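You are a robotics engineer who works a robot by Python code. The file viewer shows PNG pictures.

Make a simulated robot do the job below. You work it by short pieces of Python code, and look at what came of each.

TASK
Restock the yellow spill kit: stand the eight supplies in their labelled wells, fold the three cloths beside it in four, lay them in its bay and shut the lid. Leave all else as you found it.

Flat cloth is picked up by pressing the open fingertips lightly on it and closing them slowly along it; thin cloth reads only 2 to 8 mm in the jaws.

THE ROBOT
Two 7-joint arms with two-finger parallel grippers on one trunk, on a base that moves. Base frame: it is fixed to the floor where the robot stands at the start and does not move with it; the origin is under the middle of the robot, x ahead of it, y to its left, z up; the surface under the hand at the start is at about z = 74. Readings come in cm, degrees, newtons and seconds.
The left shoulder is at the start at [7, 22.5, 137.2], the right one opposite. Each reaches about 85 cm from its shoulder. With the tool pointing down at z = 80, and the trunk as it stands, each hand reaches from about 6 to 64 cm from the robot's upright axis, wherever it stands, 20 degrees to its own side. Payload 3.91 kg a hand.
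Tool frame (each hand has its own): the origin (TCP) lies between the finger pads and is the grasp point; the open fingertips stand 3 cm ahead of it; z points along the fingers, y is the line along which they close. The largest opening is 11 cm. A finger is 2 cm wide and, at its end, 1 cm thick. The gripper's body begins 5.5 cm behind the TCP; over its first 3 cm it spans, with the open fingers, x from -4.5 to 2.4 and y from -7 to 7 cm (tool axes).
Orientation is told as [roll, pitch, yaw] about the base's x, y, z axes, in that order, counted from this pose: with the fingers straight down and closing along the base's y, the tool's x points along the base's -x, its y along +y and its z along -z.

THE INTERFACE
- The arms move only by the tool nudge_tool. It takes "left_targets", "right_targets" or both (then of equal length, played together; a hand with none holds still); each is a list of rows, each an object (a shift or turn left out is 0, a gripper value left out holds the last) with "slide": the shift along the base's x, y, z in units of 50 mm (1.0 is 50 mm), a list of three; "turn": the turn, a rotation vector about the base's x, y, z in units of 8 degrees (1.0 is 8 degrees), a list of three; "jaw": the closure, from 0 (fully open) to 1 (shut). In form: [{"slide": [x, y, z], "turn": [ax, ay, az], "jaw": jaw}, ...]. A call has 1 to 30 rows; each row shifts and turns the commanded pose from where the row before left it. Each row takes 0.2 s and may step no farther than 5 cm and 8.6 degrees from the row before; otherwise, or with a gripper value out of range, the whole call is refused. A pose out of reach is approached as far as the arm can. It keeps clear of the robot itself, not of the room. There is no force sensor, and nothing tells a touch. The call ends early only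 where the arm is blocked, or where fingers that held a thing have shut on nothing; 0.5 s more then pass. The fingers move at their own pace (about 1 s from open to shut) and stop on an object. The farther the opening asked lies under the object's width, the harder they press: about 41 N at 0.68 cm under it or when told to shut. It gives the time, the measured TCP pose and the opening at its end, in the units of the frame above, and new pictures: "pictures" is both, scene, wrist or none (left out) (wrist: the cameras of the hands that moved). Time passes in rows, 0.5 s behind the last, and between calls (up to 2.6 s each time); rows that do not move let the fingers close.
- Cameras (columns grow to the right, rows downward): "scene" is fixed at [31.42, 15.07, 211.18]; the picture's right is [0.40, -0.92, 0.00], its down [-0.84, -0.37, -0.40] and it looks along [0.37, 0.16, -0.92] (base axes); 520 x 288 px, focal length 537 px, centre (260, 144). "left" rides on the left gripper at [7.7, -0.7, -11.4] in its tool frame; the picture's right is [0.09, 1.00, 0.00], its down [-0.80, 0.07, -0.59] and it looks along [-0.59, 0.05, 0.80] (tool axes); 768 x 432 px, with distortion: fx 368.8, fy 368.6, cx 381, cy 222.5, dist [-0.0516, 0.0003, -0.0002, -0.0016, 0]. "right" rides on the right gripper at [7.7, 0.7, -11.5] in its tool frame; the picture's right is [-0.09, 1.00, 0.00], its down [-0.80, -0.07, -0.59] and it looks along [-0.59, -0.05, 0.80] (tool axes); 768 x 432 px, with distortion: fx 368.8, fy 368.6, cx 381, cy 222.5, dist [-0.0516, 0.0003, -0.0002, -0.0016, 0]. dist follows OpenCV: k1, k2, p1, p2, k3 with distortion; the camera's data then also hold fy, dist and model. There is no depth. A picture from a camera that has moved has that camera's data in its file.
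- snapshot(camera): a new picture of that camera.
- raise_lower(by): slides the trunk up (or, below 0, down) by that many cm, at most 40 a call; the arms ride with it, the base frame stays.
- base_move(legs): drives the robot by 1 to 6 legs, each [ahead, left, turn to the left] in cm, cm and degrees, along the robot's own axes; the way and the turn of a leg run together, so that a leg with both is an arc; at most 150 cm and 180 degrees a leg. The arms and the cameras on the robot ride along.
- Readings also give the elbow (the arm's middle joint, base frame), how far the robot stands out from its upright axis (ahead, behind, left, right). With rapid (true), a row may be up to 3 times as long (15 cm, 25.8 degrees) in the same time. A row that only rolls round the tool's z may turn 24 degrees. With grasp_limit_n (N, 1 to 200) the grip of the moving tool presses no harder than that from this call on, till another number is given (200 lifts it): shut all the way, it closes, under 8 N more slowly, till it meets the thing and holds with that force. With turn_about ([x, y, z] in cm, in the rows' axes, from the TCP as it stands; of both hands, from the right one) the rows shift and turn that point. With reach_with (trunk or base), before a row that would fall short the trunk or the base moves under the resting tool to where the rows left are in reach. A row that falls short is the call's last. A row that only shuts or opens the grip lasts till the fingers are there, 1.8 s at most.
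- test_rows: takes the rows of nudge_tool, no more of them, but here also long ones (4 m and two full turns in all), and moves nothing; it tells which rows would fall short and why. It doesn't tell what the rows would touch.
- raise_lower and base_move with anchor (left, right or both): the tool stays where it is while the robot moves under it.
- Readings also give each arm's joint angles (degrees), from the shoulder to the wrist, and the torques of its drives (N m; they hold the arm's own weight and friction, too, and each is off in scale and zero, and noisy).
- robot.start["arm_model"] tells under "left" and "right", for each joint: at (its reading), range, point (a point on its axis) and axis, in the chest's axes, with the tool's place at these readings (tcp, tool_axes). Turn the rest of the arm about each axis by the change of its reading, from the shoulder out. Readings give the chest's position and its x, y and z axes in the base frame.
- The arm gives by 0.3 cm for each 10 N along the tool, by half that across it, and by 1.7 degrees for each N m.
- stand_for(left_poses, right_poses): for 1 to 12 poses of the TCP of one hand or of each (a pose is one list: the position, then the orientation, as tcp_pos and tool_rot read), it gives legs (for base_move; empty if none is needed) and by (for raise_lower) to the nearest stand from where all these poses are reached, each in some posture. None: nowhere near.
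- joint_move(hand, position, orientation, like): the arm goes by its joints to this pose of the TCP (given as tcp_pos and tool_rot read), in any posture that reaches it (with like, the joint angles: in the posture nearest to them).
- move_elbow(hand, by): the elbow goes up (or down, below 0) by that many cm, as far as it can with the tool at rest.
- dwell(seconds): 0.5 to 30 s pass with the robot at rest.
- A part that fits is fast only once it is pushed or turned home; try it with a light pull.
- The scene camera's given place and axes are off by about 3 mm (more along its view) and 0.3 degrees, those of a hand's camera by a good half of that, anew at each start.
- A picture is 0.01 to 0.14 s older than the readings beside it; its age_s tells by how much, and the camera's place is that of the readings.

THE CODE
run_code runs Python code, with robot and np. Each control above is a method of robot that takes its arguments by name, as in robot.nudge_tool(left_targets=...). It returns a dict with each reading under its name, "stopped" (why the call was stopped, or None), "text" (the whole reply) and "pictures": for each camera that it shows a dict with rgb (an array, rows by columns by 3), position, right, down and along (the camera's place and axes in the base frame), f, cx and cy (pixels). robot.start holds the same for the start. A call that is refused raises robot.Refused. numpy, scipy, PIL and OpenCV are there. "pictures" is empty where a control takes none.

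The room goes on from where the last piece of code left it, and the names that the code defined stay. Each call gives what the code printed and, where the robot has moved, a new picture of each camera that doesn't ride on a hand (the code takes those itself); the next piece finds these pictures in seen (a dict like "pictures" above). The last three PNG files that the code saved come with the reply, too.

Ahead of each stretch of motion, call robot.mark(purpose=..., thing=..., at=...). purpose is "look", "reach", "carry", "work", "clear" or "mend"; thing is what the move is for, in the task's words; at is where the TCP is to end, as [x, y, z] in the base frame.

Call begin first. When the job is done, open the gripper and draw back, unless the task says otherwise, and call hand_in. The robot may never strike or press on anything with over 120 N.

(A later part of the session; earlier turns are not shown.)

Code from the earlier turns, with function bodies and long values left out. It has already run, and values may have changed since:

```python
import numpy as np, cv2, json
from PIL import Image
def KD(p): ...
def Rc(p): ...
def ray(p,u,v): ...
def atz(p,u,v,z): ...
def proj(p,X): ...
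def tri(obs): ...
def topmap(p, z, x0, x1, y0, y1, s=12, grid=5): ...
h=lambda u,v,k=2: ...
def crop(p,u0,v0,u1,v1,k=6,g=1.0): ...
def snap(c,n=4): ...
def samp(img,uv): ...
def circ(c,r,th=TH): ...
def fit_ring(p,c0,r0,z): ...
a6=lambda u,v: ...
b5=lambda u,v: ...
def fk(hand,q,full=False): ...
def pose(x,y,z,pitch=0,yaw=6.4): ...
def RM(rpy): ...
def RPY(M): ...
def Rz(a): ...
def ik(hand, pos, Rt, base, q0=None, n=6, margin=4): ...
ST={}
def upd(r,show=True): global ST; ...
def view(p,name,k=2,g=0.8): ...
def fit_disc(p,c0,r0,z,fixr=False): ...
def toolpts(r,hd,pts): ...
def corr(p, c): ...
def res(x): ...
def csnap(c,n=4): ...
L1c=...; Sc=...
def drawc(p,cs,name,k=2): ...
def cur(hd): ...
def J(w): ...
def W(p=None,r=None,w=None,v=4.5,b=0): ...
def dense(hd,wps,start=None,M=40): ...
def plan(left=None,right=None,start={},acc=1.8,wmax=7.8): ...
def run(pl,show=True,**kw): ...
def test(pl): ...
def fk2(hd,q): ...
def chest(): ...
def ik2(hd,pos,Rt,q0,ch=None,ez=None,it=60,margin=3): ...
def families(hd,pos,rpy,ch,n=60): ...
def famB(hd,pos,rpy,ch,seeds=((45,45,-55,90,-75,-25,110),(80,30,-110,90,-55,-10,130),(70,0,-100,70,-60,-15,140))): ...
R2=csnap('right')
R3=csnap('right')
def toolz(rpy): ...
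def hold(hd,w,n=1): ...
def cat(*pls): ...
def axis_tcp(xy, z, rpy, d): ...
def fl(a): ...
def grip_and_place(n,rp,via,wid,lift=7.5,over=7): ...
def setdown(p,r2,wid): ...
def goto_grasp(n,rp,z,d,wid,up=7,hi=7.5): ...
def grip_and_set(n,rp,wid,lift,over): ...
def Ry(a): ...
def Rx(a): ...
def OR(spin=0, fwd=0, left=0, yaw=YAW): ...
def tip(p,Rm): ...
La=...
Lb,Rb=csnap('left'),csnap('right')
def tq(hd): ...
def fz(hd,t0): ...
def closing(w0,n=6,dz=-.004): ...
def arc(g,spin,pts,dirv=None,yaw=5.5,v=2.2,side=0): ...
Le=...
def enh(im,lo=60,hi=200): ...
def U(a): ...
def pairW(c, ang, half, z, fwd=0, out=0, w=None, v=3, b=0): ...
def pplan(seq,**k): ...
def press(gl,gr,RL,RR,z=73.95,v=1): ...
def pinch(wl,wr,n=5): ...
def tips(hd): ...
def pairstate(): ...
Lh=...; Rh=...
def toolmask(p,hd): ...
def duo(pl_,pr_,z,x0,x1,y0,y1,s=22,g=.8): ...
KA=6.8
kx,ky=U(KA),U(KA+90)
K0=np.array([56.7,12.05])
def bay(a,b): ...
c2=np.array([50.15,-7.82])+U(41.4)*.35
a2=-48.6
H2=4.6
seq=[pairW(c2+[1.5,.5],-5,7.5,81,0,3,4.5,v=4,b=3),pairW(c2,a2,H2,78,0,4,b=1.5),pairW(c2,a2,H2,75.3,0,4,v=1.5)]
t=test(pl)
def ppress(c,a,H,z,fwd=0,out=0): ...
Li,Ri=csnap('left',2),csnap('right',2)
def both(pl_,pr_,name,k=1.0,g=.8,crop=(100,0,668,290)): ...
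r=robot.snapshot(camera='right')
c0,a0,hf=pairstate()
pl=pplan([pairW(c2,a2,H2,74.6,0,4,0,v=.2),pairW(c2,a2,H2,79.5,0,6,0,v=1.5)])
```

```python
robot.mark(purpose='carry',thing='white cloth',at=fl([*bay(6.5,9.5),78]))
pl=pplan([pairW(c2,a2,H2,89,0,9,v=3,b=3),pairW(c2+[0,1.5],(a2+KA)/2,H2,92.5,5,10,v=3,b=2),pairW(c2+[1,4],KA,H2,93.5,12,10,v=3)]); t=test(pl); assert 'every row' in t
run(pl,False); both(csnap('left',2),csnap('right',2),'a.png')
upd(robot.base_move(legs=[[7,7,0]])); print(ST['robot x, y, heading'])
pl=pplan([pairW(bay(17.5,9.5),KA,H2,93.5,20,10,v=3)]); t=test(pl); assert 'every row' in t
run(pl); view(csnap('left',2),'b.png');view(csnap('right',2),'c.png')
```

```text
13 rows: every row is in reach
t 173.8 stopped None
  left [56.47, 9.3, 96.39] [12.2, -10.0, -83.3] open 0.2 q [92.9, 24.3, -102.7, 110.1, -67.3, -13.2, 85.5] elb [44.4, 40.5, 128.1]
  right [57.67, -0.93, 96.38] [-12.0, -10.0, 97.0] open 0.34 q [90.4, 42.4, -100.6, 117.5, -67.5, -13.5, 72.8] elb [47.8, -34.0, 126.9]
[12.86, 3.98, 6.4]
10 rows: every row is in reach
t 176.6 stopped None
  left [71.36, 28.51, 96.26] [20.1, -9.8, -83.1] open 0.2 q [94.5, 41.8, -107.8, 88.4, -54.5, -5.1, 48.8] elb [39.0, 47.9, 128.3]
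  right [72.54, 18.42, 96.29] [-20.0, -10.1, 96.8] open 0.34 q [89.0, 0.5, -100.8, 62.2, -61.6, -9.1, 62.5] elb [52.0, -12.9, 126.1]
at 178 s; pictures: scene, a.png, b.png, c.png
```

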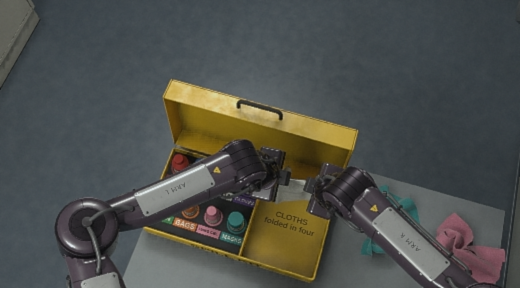

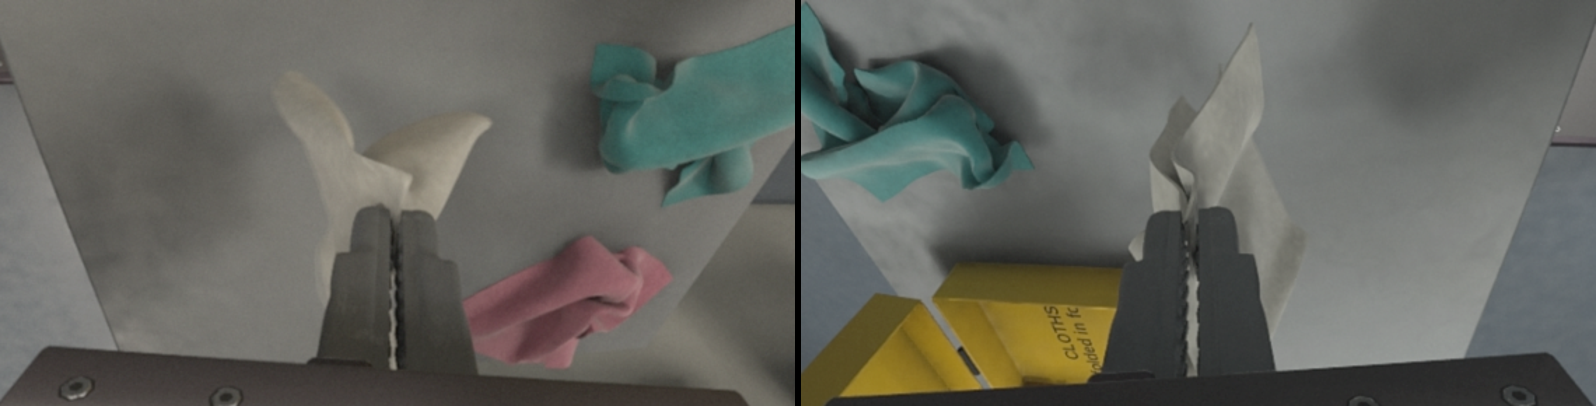

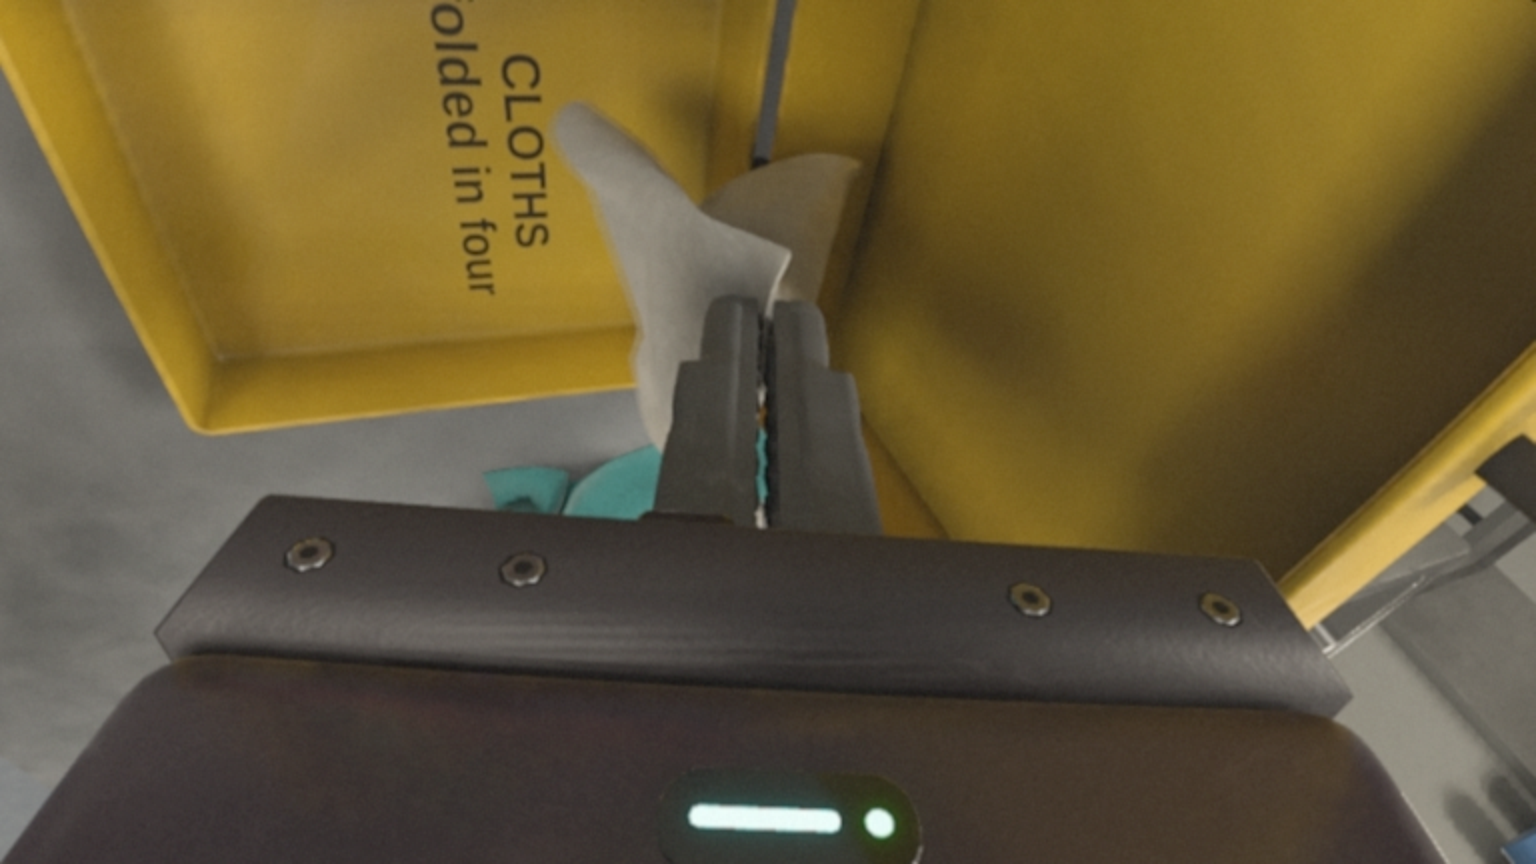

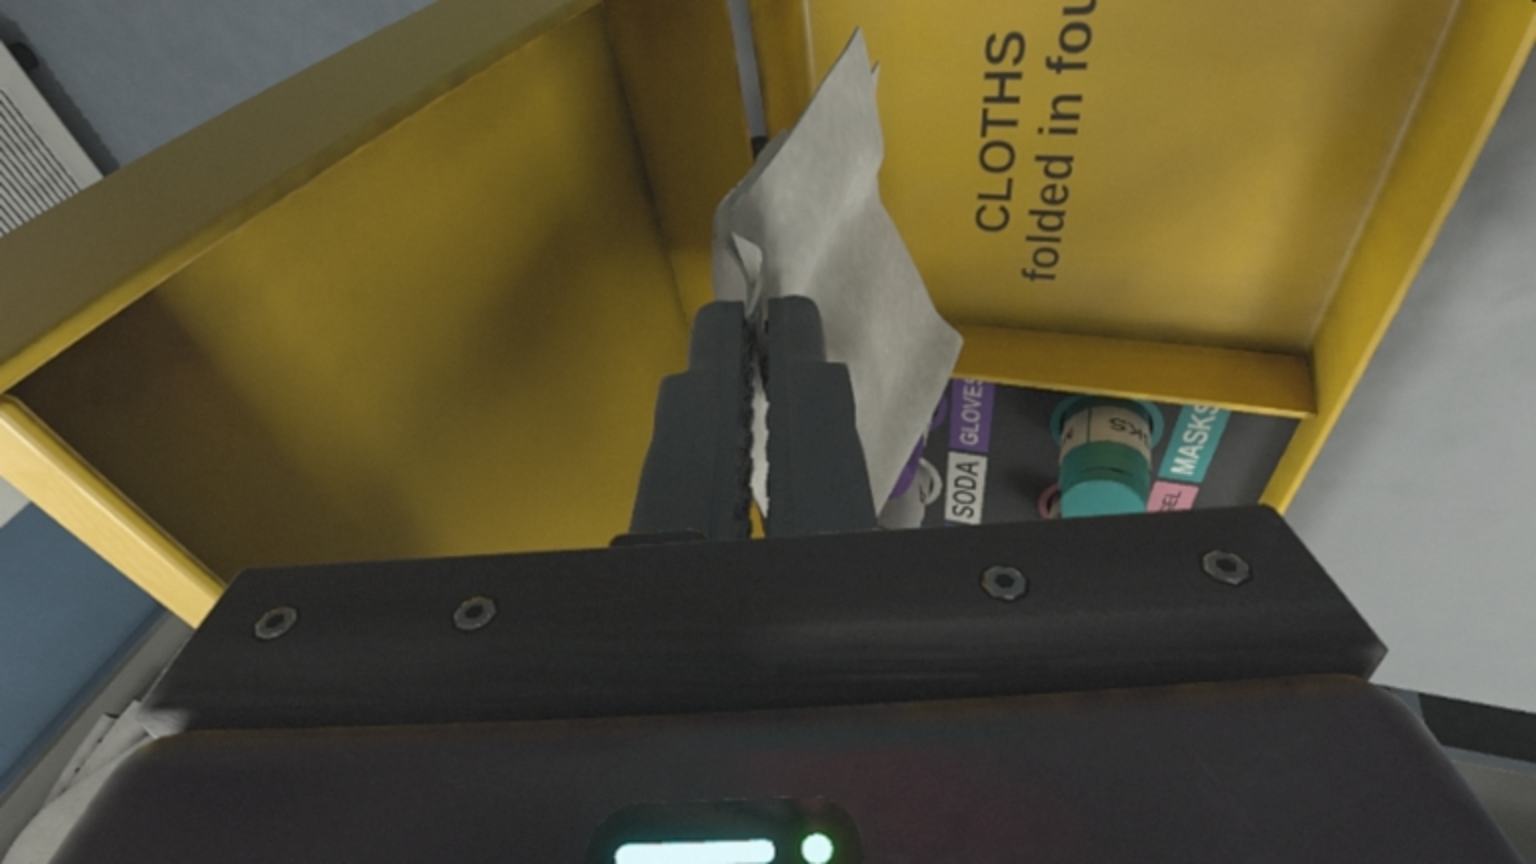

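```python
Lj,Rj=csnap('left',2),csnap('right',2)
def ab(X): d=np.array(X[:2])-K0; return np.array([d@kx,d@ky,X[2]])
X,e=tri([(Lj,*h(572,106)),(Rj,*h(960,342))]); print('near spine tip',ab(X),e)
print('tips',ab(tips('left')),ab(tips('right')))
for z in(81,82,83): print(z,'far spine tip',ab(atz(Lj,*h(860,163),z)),'near open corner',ab(atz(Rj,*h(858,27),z)),ab(atz(Lj,*h(655,445),z)))
print('floor corners',ab(atz(Lj,*h(220,358),74.4)),ab(atz(Rj,*h(1312,357),74.4)),'back',ab(atz(Lj,*h(706,200),74.4)),ab(atz(Rj,*h(808,60),74.4)))
```

```text
near spine tip [14.7  14.31 81.45] [array([-4.5, -0.2]), array([-3.5,  0. ])]
tips [17.54 14.13 93.48] [17.51  4.94 93.51]
81 far spine tip [26.01 12.05 81.  ] near open corner [18.02  2.57 81.  ] [18.54 -2.46 81.  ]
82 far spine tip [25.43 12.54 82.  ] near open corner [17.76  2.26 82.  ] [18.26 -1.38 82.  ]
83 far spine tip [24.84 13.04 83.  ] near open corner [17.51  1.95 83.  ] [17.98 -0.29 83.  ]
floor corners [-0.23  0.14 74.4 ] [-0.55 18.86 74.4 ] back [22.12  6.99 74.4 ] [21.92  5.83 74.4 ]
at 181 s; pictures: none, as the robot has not moved
```

```python
B_=9.6
seq=[pairW(bay(20,B_),KA,H2,89,28,10,v=2.5,b=1.5),pairW(bay(19.7,B_),KA,H2,86.4,28,10,v=2,b=1),pairW(bay(16.3,B_),KA,H2+.05,85.2,26,10,v=2,b=1.5),pairW(bay(7,B_),KA,H2+.1,77.0,20,9,v=2,b=1),pairW(bay(5.3,B_),KA,H2+.1,75.7,18,9,v=1.5)]
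pl=pplan(seq); t=test(pl); assert 'every row' in t
run(pl); view(csnap('left',2),'b.png');view(csnap('right',2),'c.png')
```

```text
14 rows: every row is in reach
t 187.1 stopped None
  left [59.15, 27.22, 78.51] [18.1, -9.2, -83.4] open 0.2 q [75.5, 45.4, -118.0, 96.3, -32.5, -21.2, 44.5] elb [36.6, 49.2, 120.7]
  right [60.46, 17.0, 78.55] [-18.4, -8.8, 97.0] open 0.34 q [71.4, 1.5, -112.5, 71.8, -47.1, -25.1, 67.2] elb [50.4, -13.7, 116.9]
at 188 s; pictures: scene, b.png, c.png
```

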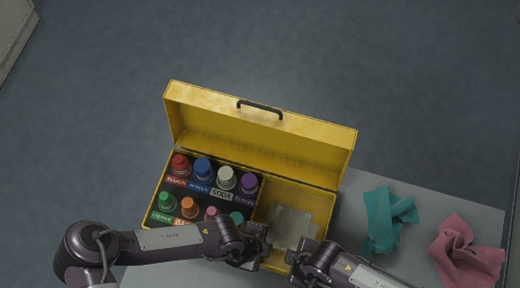

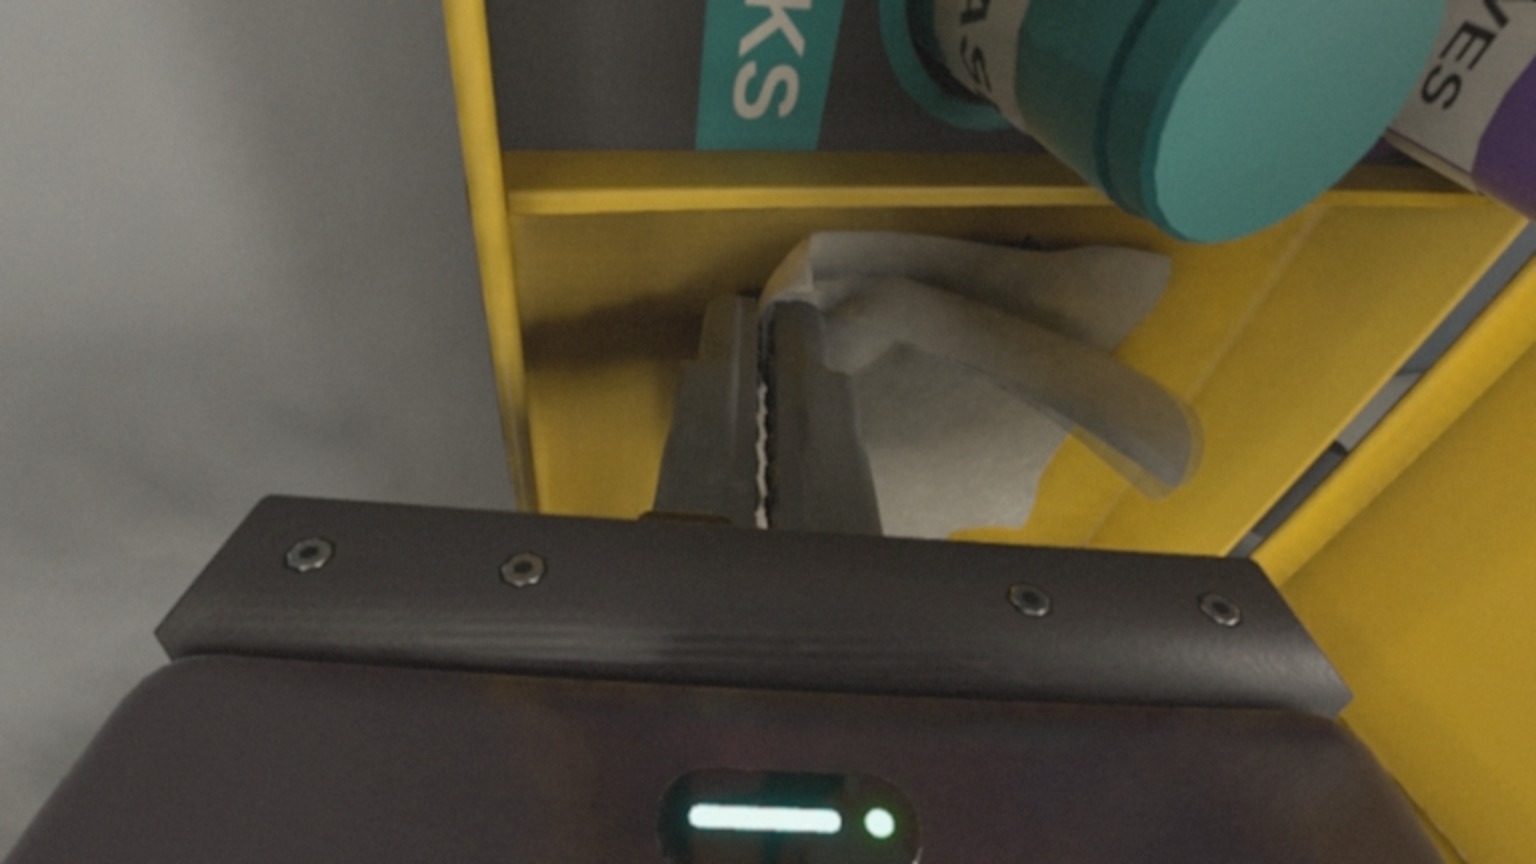

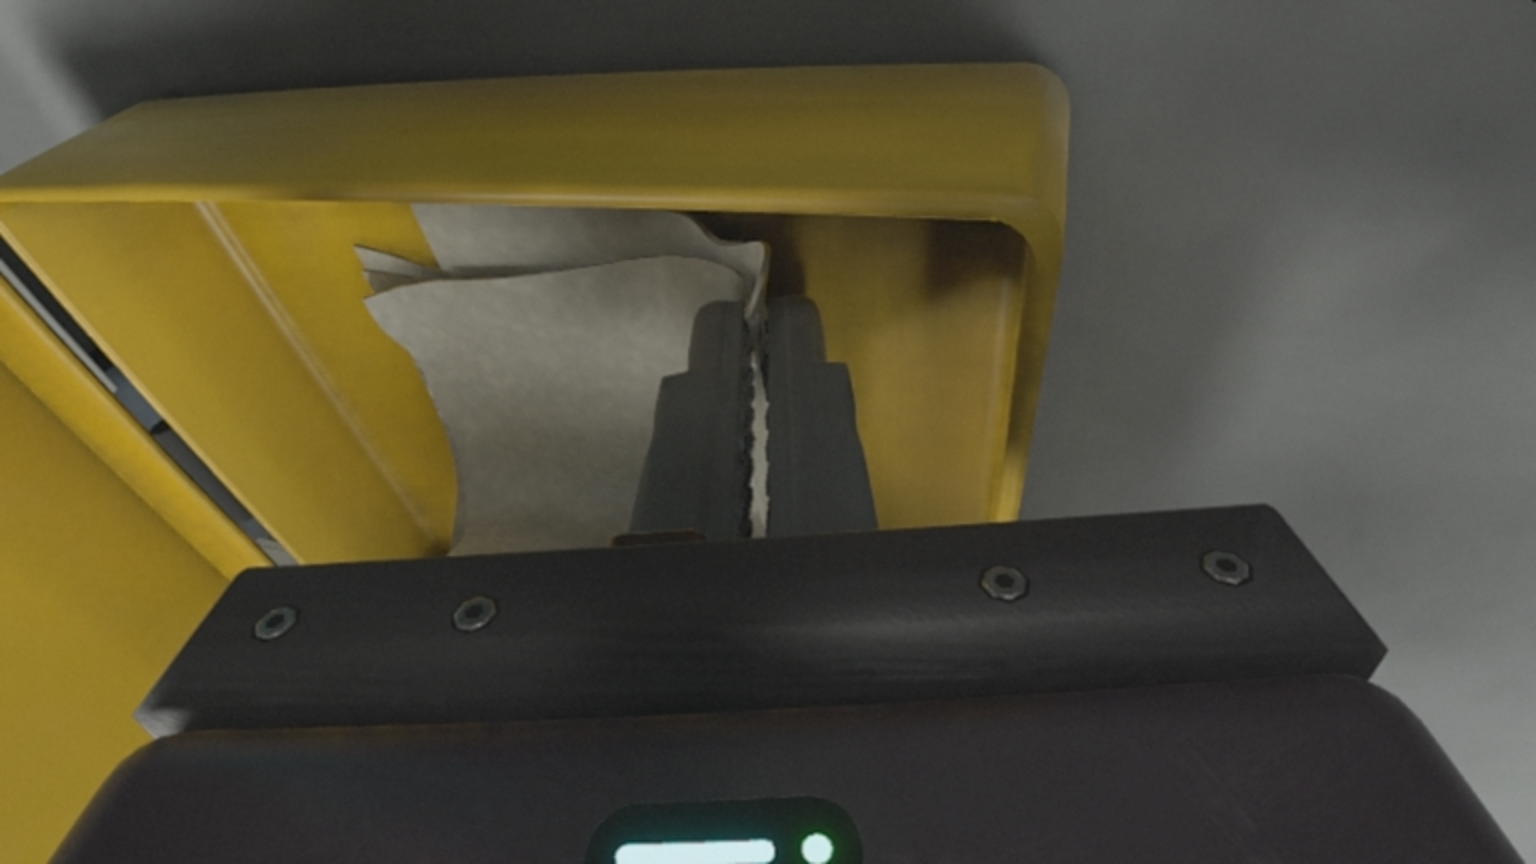

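```python
robot.mark(purpose='clear',thing='white cloth',at=fl([*bay(6,B_),88]))
run({'left_targets':[{'jaw':J(2.0)}],'right_targets':[{'jaw':J(2.0)}]},False)
both(csnap('left',2),csnap('right',2),'a.png')
pl=pplan([pairW(bay(4.3,B_),KA,H2+.3,78.5,16,9,v=1.5,b=1),pairW(bay(7,B_-1),KA,8,86,5,3,v=3)]); t=test(pl); assert 'every row' in t
run(pl); Lk,Rk=csnap('left',3),csnap('right',3); view(Lk,'b.png');view(Rk,'c.png')
```

```text
7 rows: every row is in reach
t 191.8 stopped None
  left [61.41, 29.5, 89.05] [5.1, -3.0, -83.3] open 2.01 q [90.3, 42.4, -112.3, 93.8, -62.2, -3.7, 51.6] elb [38.8, 48.2, 126.5]
  right [63.4, 13.27, 88.92] [-5.2, -3.1, 96.5] open 2.04 q [83.0, 4.0, -103.0, 71.0, -69.9, -6.1, 66.9] elb [52.0, -14.8, 123.0]
at 192 s; pictures: scene, a.png, b.png, c.png
```

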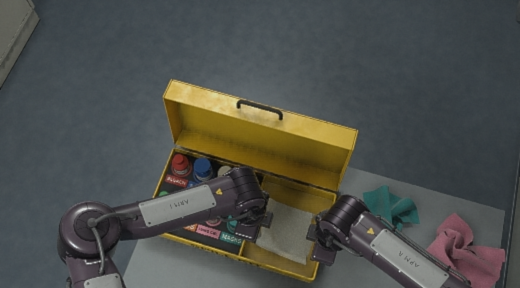

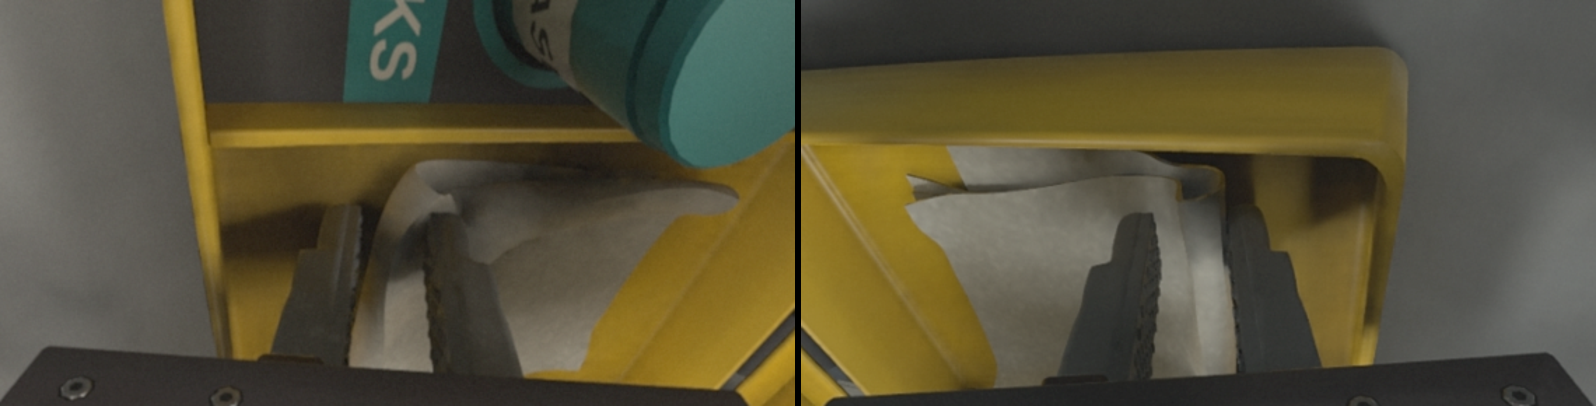

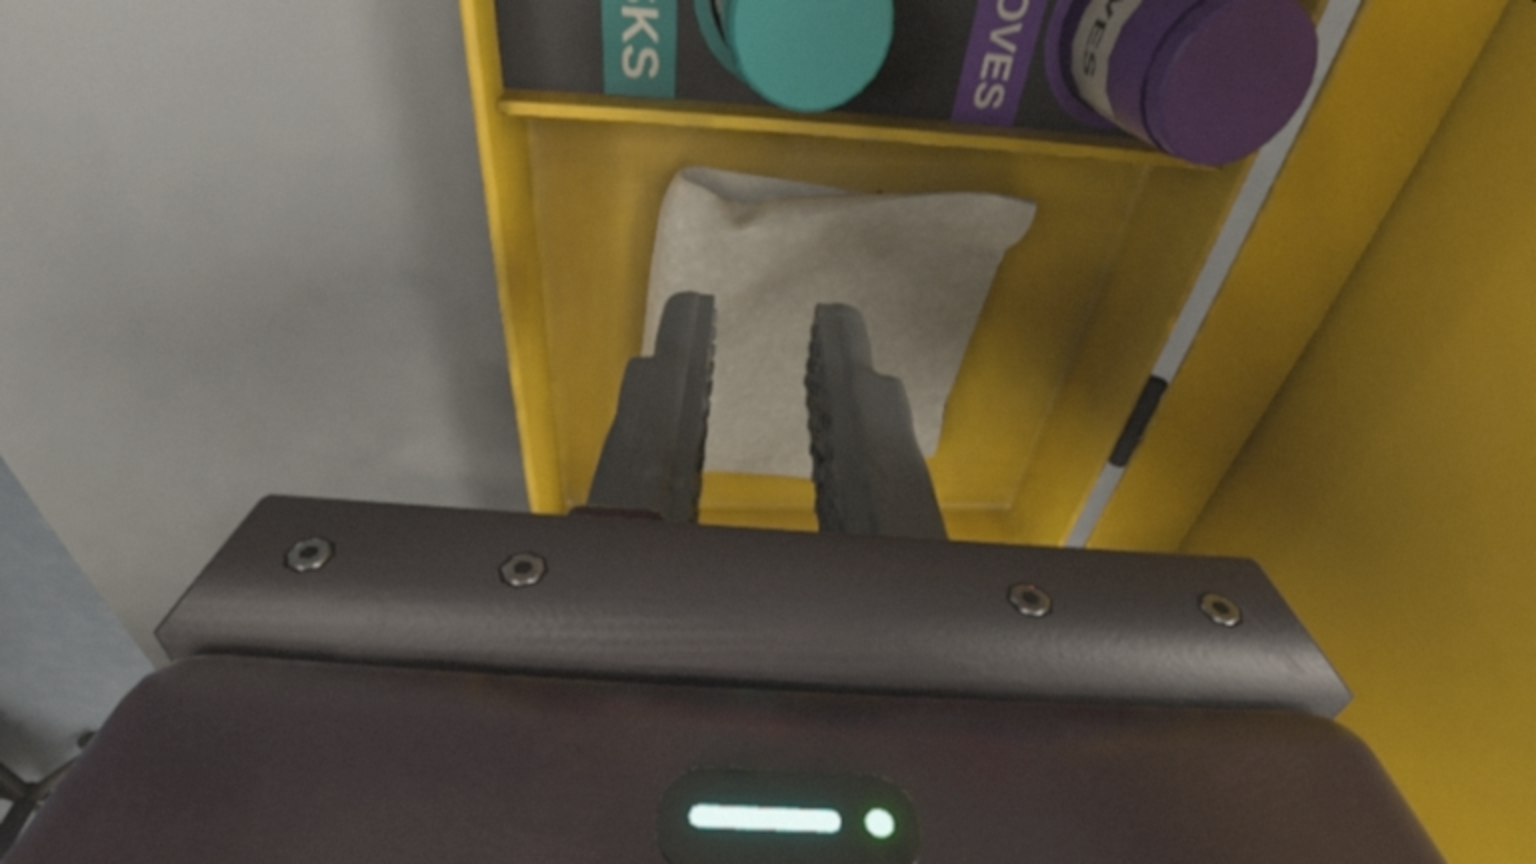

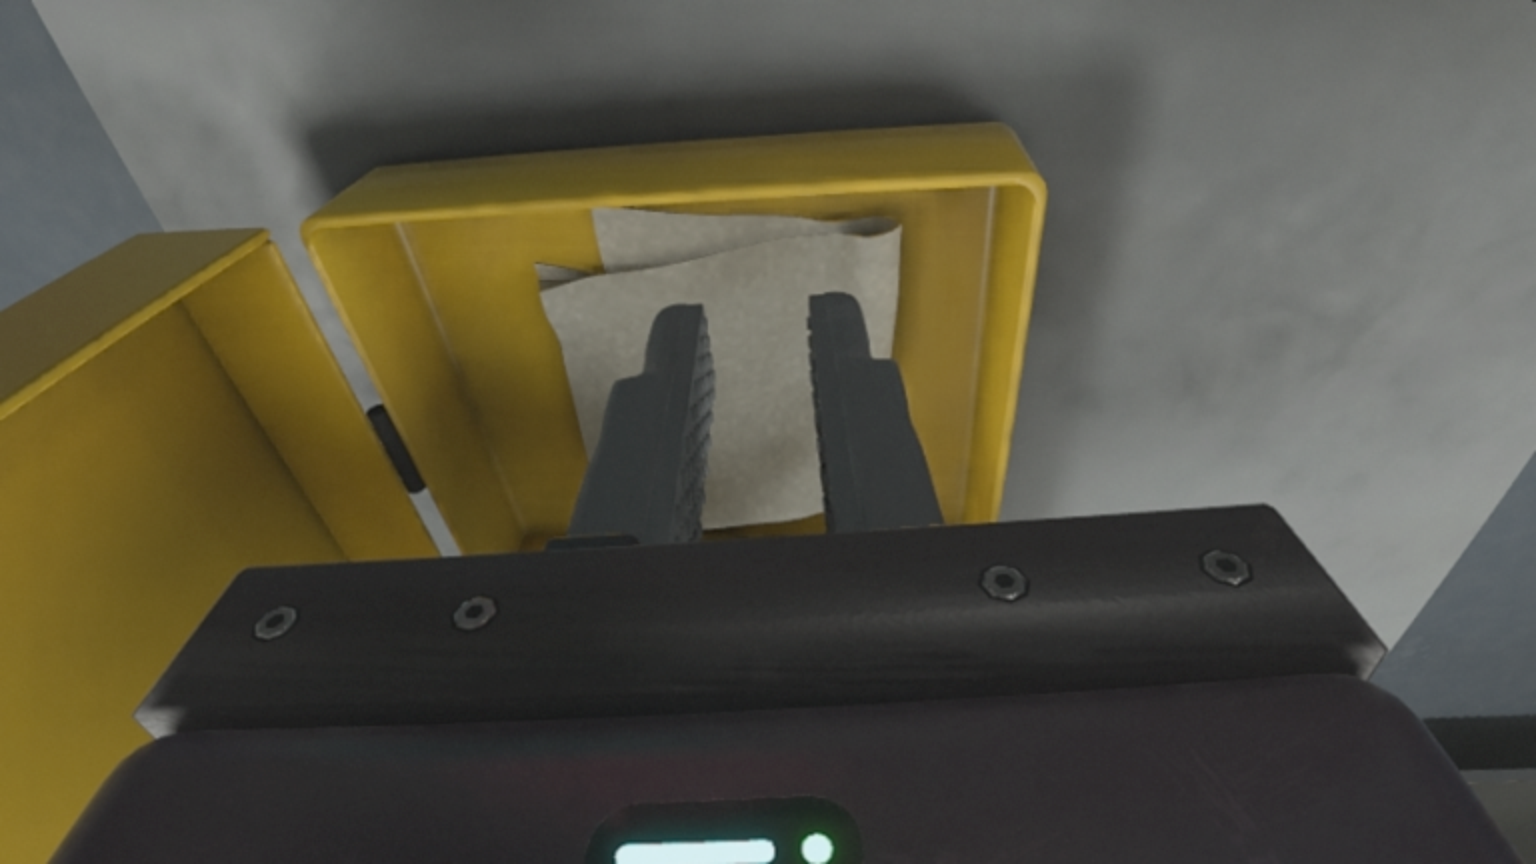

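```python
for uv,z in(((592,209),74.5),((535,263),74.7),((540,293),75.0),((900,225),75)): print(ab(atz(Rk,*h(*uv),z)))
for uv,z in(((685,168),75.3),((1036,205),76)): print(ab(atz(Lk,*h(*uv),z)))
ims=[crop(La,540,80,768,330,4,.7),crop(Lb,570,110,768,360,4,.7)]
im=Image.new('RGB',(1720,1000)); im.paste(ims[0],(0,0)); im.paste(ims[1],(920,0)); im.save('a.png')
ims=[crop(R2,430,55,575,210,5,.7),crop(R3,440,110,610,265,5,.7)]
im=Image.new('RGB',(1590,780)); im.paste(ims[0],(0,0)); im.paste(ims[1],(735,0)); im.save('b.png')
ims=[crop(Rh,0,50,180,260,4,.7),crop(Le,620,30,768,210,5,.7)]
im=Image.new('RGB',(1480,900)); im.paste(ims[0],(0,0)); im.paste(ims[1],(735,0)); im.save('c.png')
```

```text
[14.2   1.77 74.5 ]
[16.89  3.65 74.7 ]
[16.92  4.76 75.  ]
[ 3.2   2.84 75.  ]
[ 5.13 16.53 75.3 ]
[17.42 16.31 76.  ]
at 192 s; pictures: a.png, b.png, c.png
```

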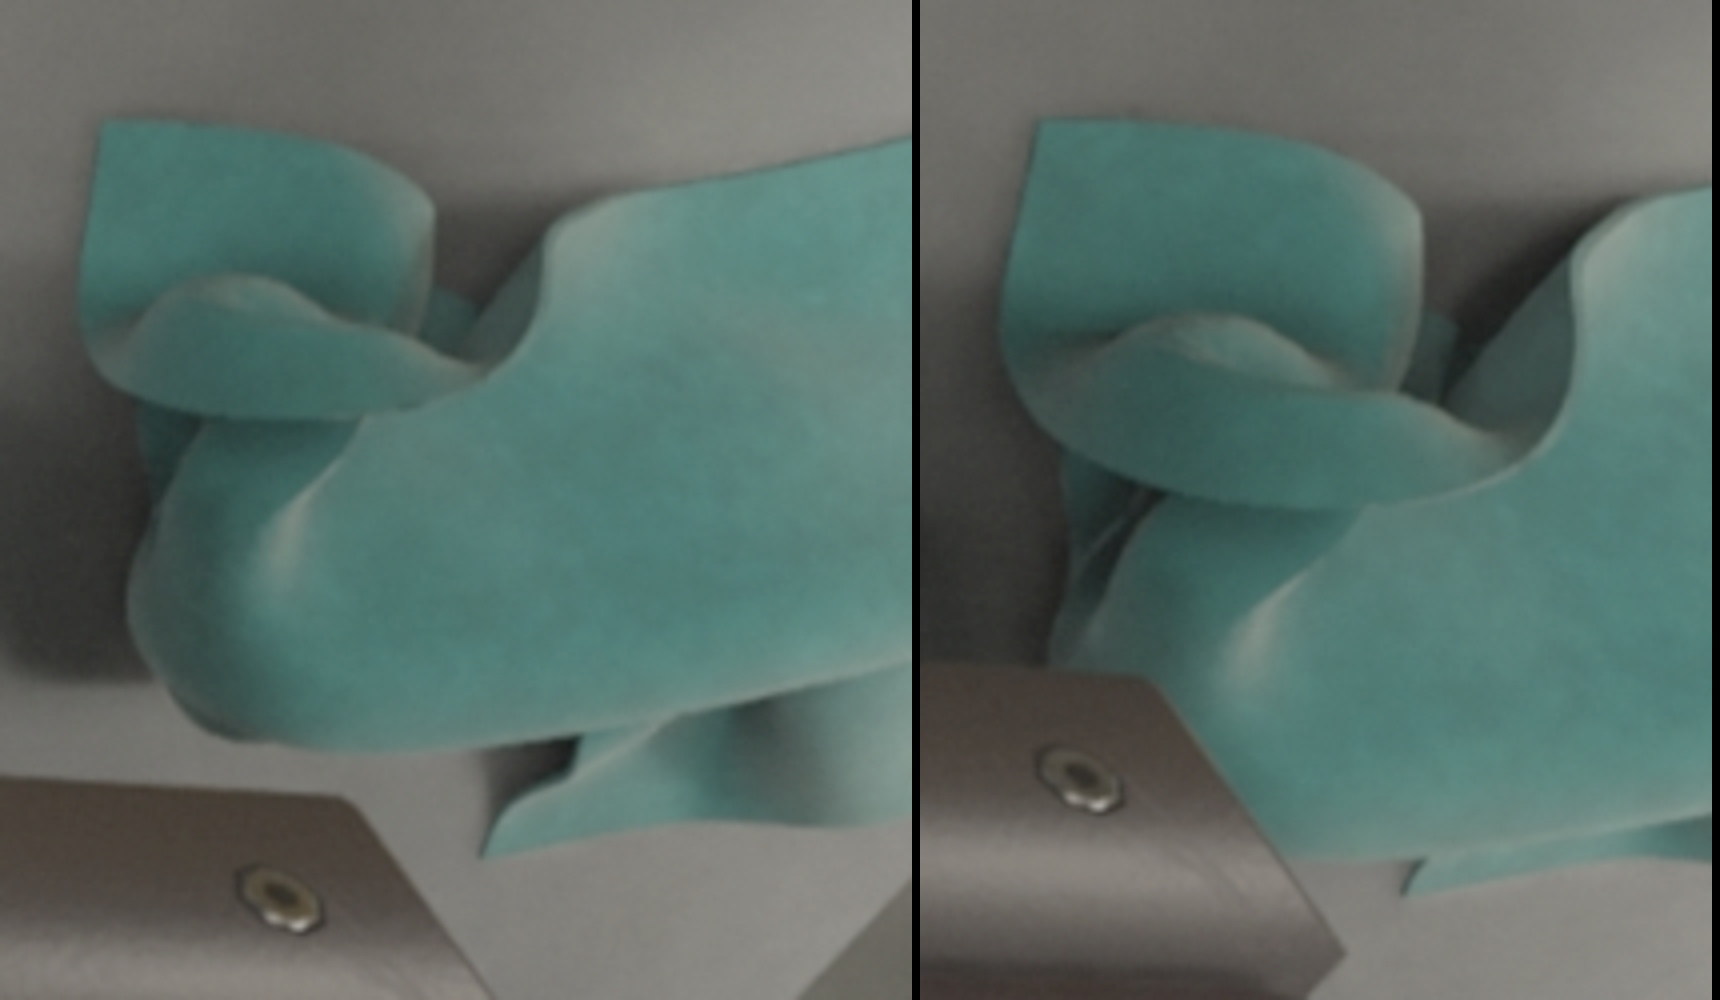

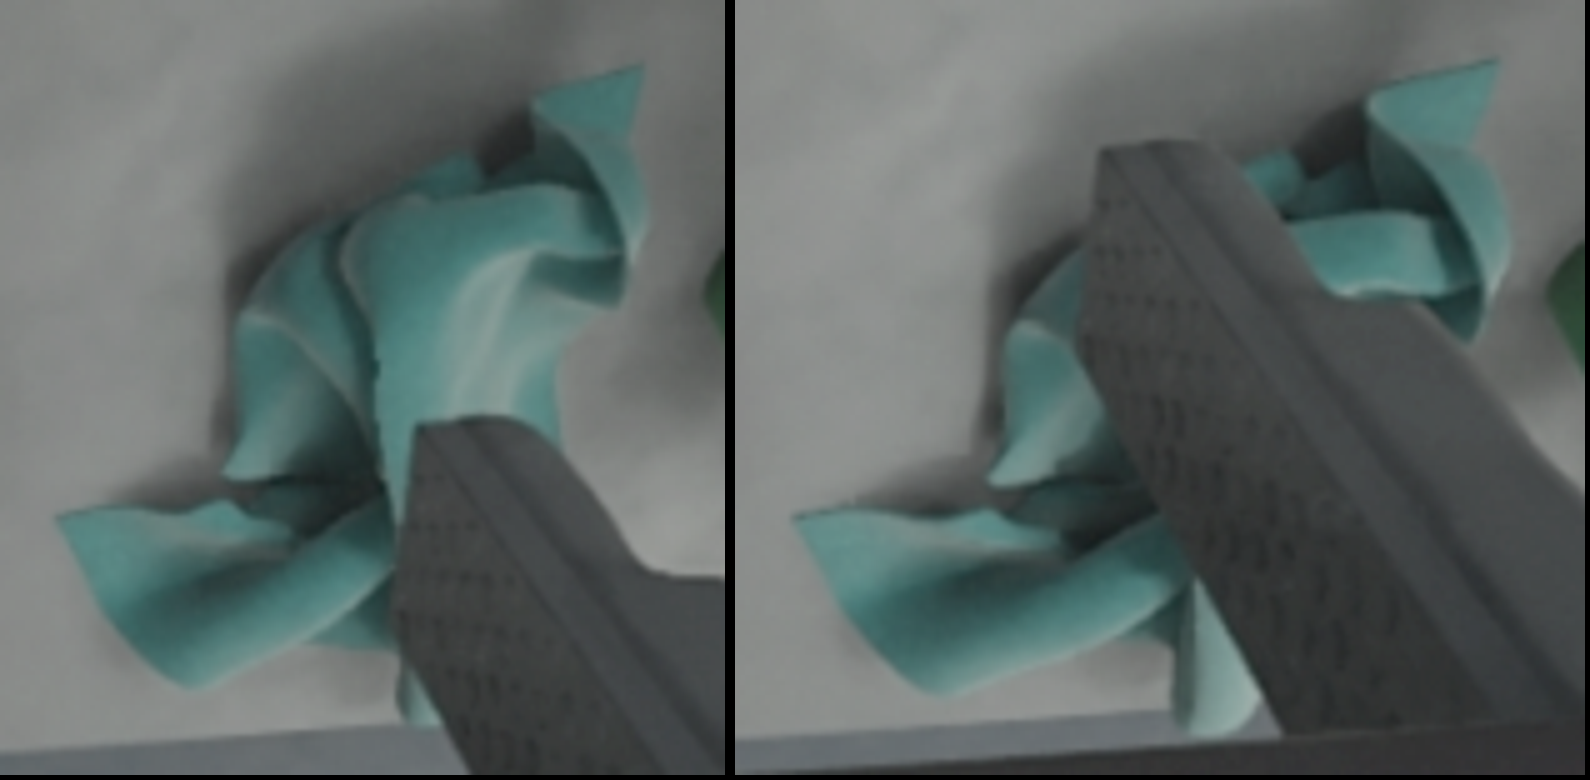

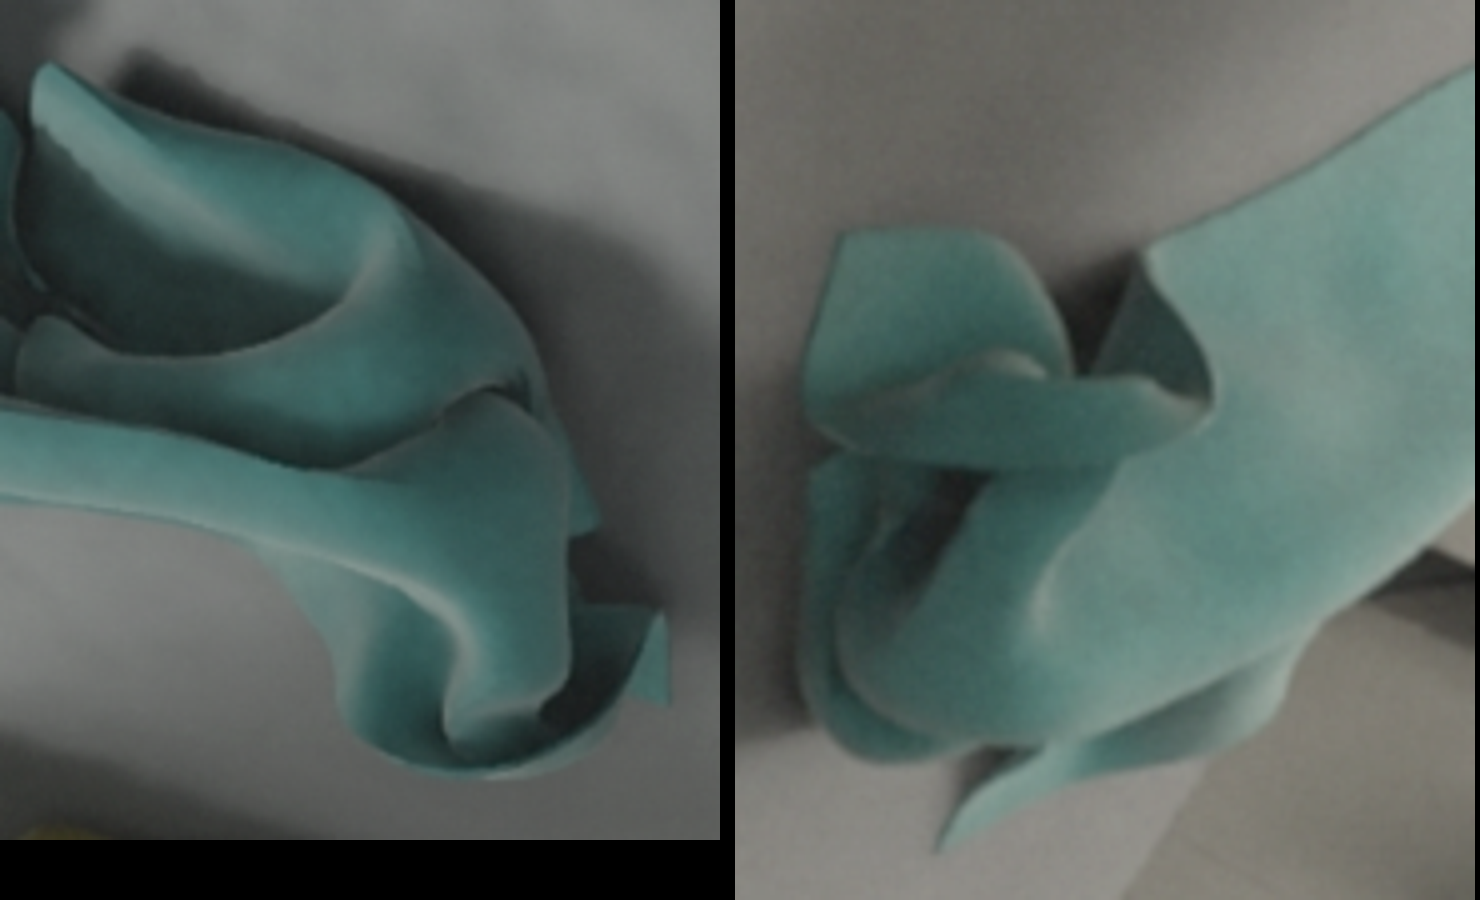

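```python
ca=lambda u,v:(La,540+(u+.5)/4-.5,80+(v+.5)/4-.5); cb=lambda u,v:(Lb,570+(u-920+.5)/4-.5,110+(v+.5)/4-.5)
c2_=lambda u,v:(R2,430+(u+.5)/5-.5,55+(v+.5)/5-.5); c3_=lambda u,v:(R3,440+(u-735+.5)/5-.5,110+(v+.5)/5-.5)
ce=lambda u,v:(Le,620+(u-735+.5)/5-.5,30+(v+.5)/5-.5); chh=lambda u,v:(Rh,(u+.5)/4-.5,50+(v+.5)/4-.5)
print('A',tri([ca(103,122),cb(1040,120),c2_(645,65),c3_(1500,58),ce(843,235),chh(668,703)]))
print('flap far end',tri([ca(435,208),cb(1420,215)]))
print('edge rise',tri([ca(85,340),cb(1003,340),c2_(532,103),c3_(1368,100),chh(662,612)]))
print('band ridge',tri([ca(240,277),cb(1210,315),ce(1005,353)]))
print('band edge',tri([ca(365,418),cb(1370,508),ce(1122,462)]))
print('B',tri([ca(483,858),cb(1407,895),c2_(55,518),c3_(792,518),ce(938,853)]))
print('C',tri([(Lh if 0 else L1c,*h(183,509)),(Sc,330+(265+.5)/8-.5,160+(265+.5)/8-.5)]))
```

```text
A (array([68.1 ,  3.24, 74.18]), [array([-0. , -0.5]), array([-0.2, -0. ]), array([-0.8,  0.4]), array([-0.7,  0.3]), array([ 0.7, -0.8]), array([0.9, 1. ])])
flap far end (array([73.19,  3.09, 74.22]), [array([ 0.3, -0.3]), array([-0.3,  0.3])])
edge rise (array([68.82,  0.67, 74.71]), [array([-1.2, -4. ]), array([-0.2,  2.9]), array([-0.7,  0.2]), array([-0.7,  0.6]), array([-0.3,  1.1])])
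band ridge (array([69.33,  2.37, 76.53]), [array([-0.1, -0.3]), array([0.2, 0.9]), array([-0.1, -0.3])])
band edge (array([70.63,  1.51, 78.18]), [array([0.3, 1.5]), array([-1. , -0.7]), array([ 0.3, -0.7])])
B (array([81.89, -8.24, 74.28]), [array([-0.9, -0.5]), array([-1.5, -0. ]), array([-0. ,  0.4]), array([0. , 0.3]), array([ 0.5, -0.4])])
C (array([83.78,  7.95, 74.64]), [array([-0.4, -0.5]), array([-0.1, -0.4])])
at 192 s; pictures: none, as the robot has not moved
```

```python
robot.mark(purpose='reach',thing='teal cloth',at=[70.7,2.7,77.2])
upd(robot.base_move(legs=[[0,-10,0]]),False); print(ST['robot x, y, heading'])
RL=OR(-90,0,0,0); RR=OR(90,5,0,20)
pl=plan(left=[W(tip([69,7,84],RL),RL,3.0,b=3),W(tip([70.7,5.0,79],RL),b=1),W(tip([70.7,4.9,74.9],RL),v=1.5)],right=[W(tip([60,-14,87],RR),RR,4,b=3),W(tip([60,-17,87.5],RR),b=1),W(tip([60,-18,87.5],RR))])
t=test(pl); assert 'every row' in t
run(pl); Lm,Rm_=csnap('left',3),csnap('right',3); view(Lm,'a.png');view(Rm_,'b.png')
```

```text
[14.42, -5.77, 6.1]
10 rows: every row is in reach
t 196.5 stopped None
  left [70.64, 4.96, 77.84] [0.1, -0.1, -89.8] open 2.99 q [73.5, -3.6, -117.2, 35.5, -60.7, 10.2, 39.8] elb [47.2, 16.5, 117.7]
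  right [59.71, -18.1, 90.56] [-4.8, -0.2, 109.8] open 4.05 q [88.5, 44.2, -107.7, 109.0, -69.2, -10.9, 49.8] elb [48.3, -44.6, 125.9]
at 197 s; pictures: scene, a.png, b.png
```

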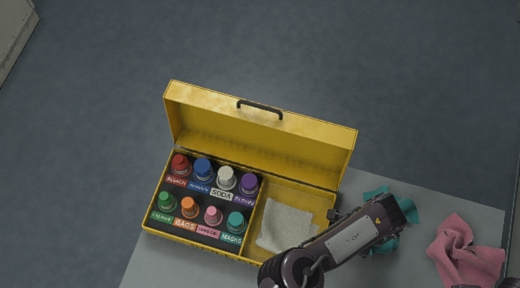

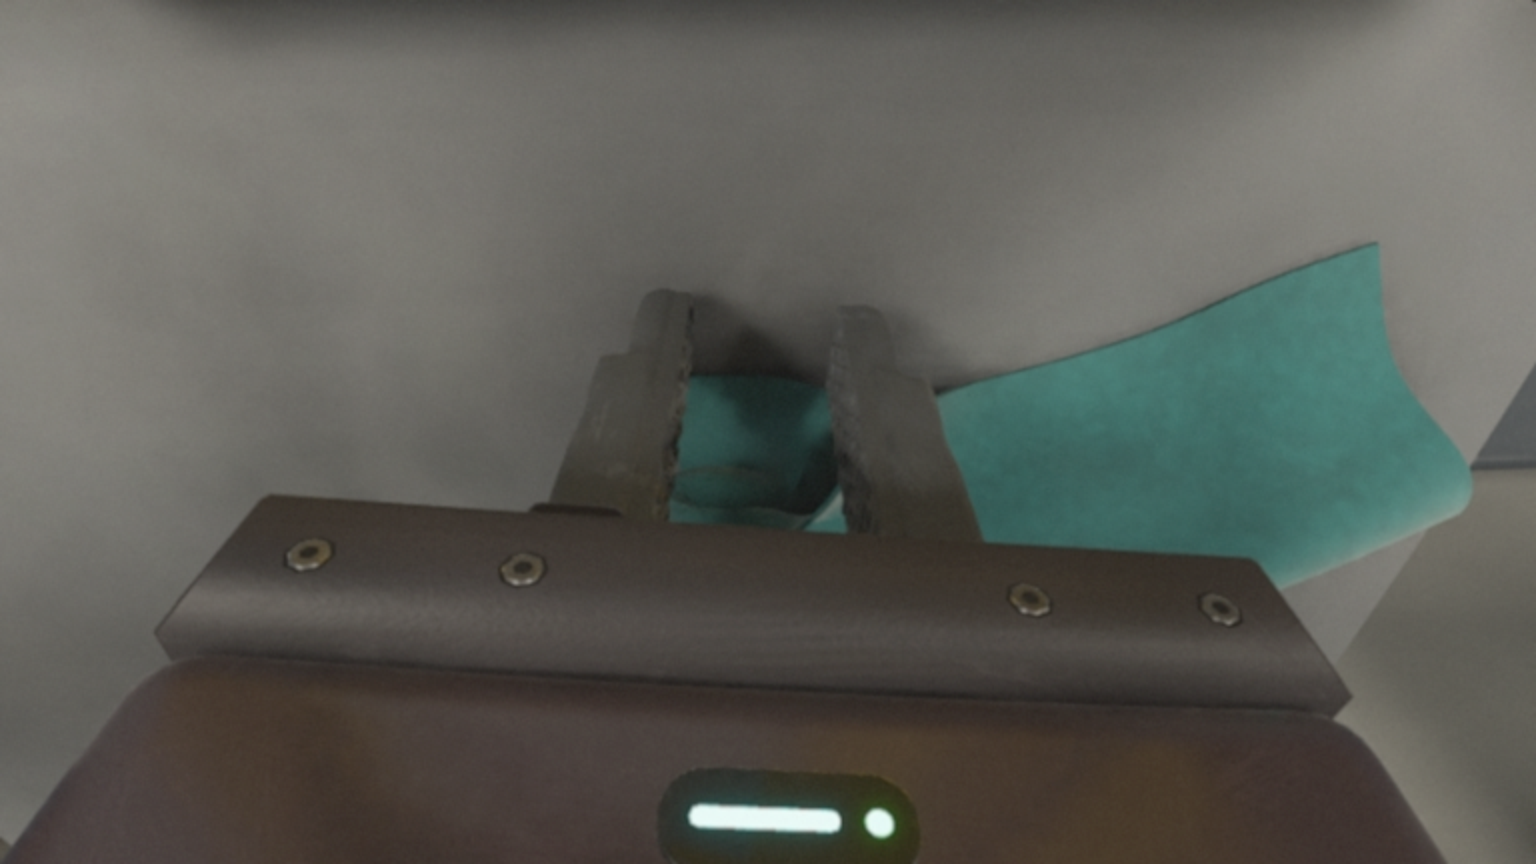

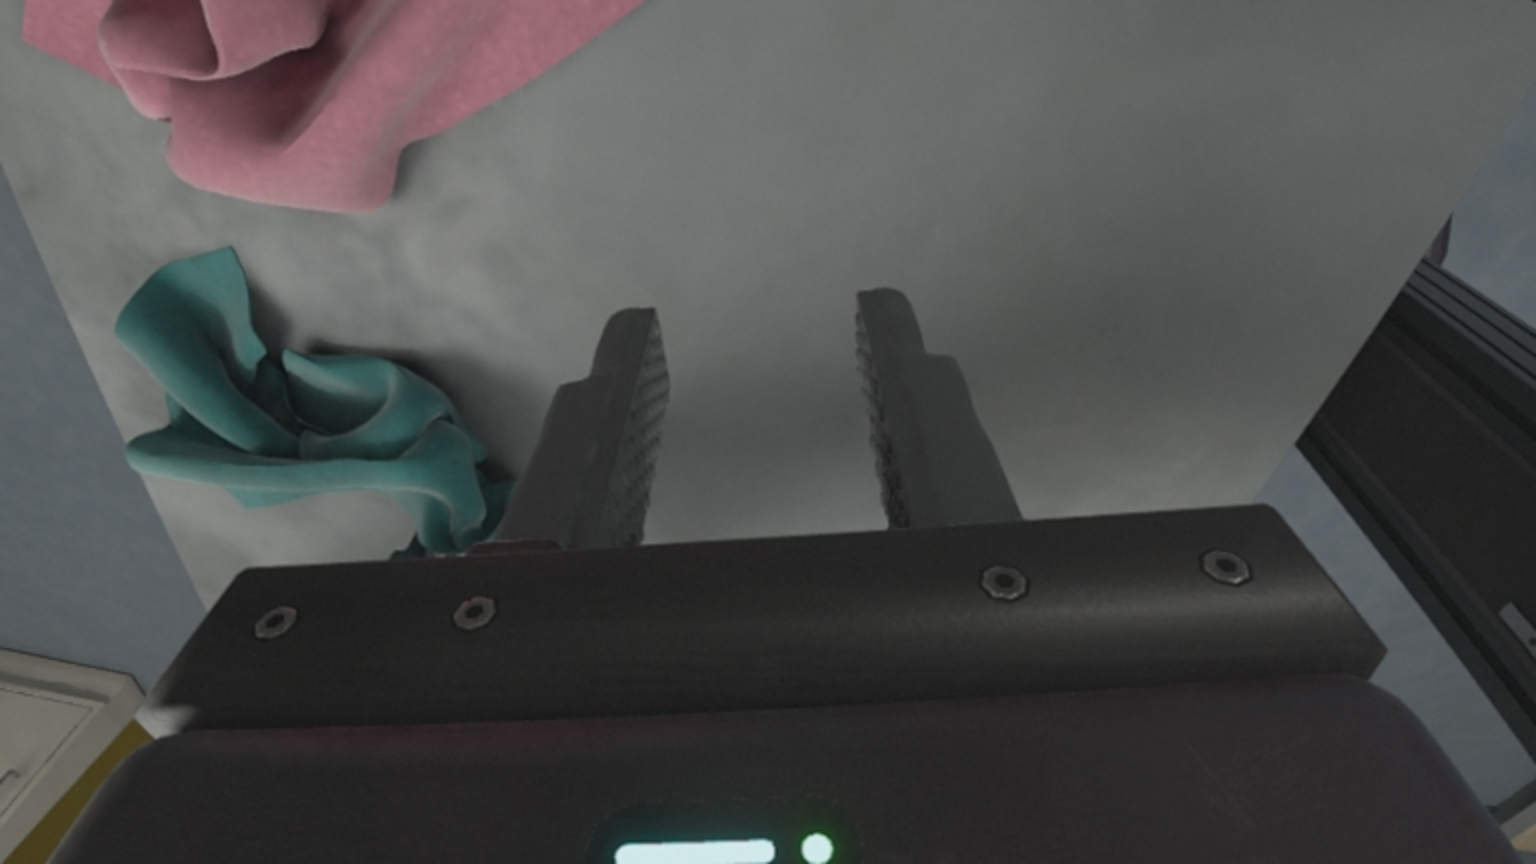

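```python
robot.mark(purpose='work',thing='teal cloth',at=[70.7,2.6,77.2])
t0={'left':tq('left')}
run(plan(left=[W(tip([70.7,2.6,74.7],RL),RL,v=1,b=.3),W(tip([70.7,2.55,73.88],RL),v=.6)]),False); print(tips('left'),fz('left',t0['left']))
view(csnap('left',2),'a.png',1)
pinch(3.0,None,5)
view(csnap('left',2),'b.png');view(csnap('right',2),'c.png')
```

```text
[70.9   2.51 74.26] 5.2
pinch 0.2 4.05 2.9 None
at 201 s; pictures: scene, a.png, b.png, c.png
```

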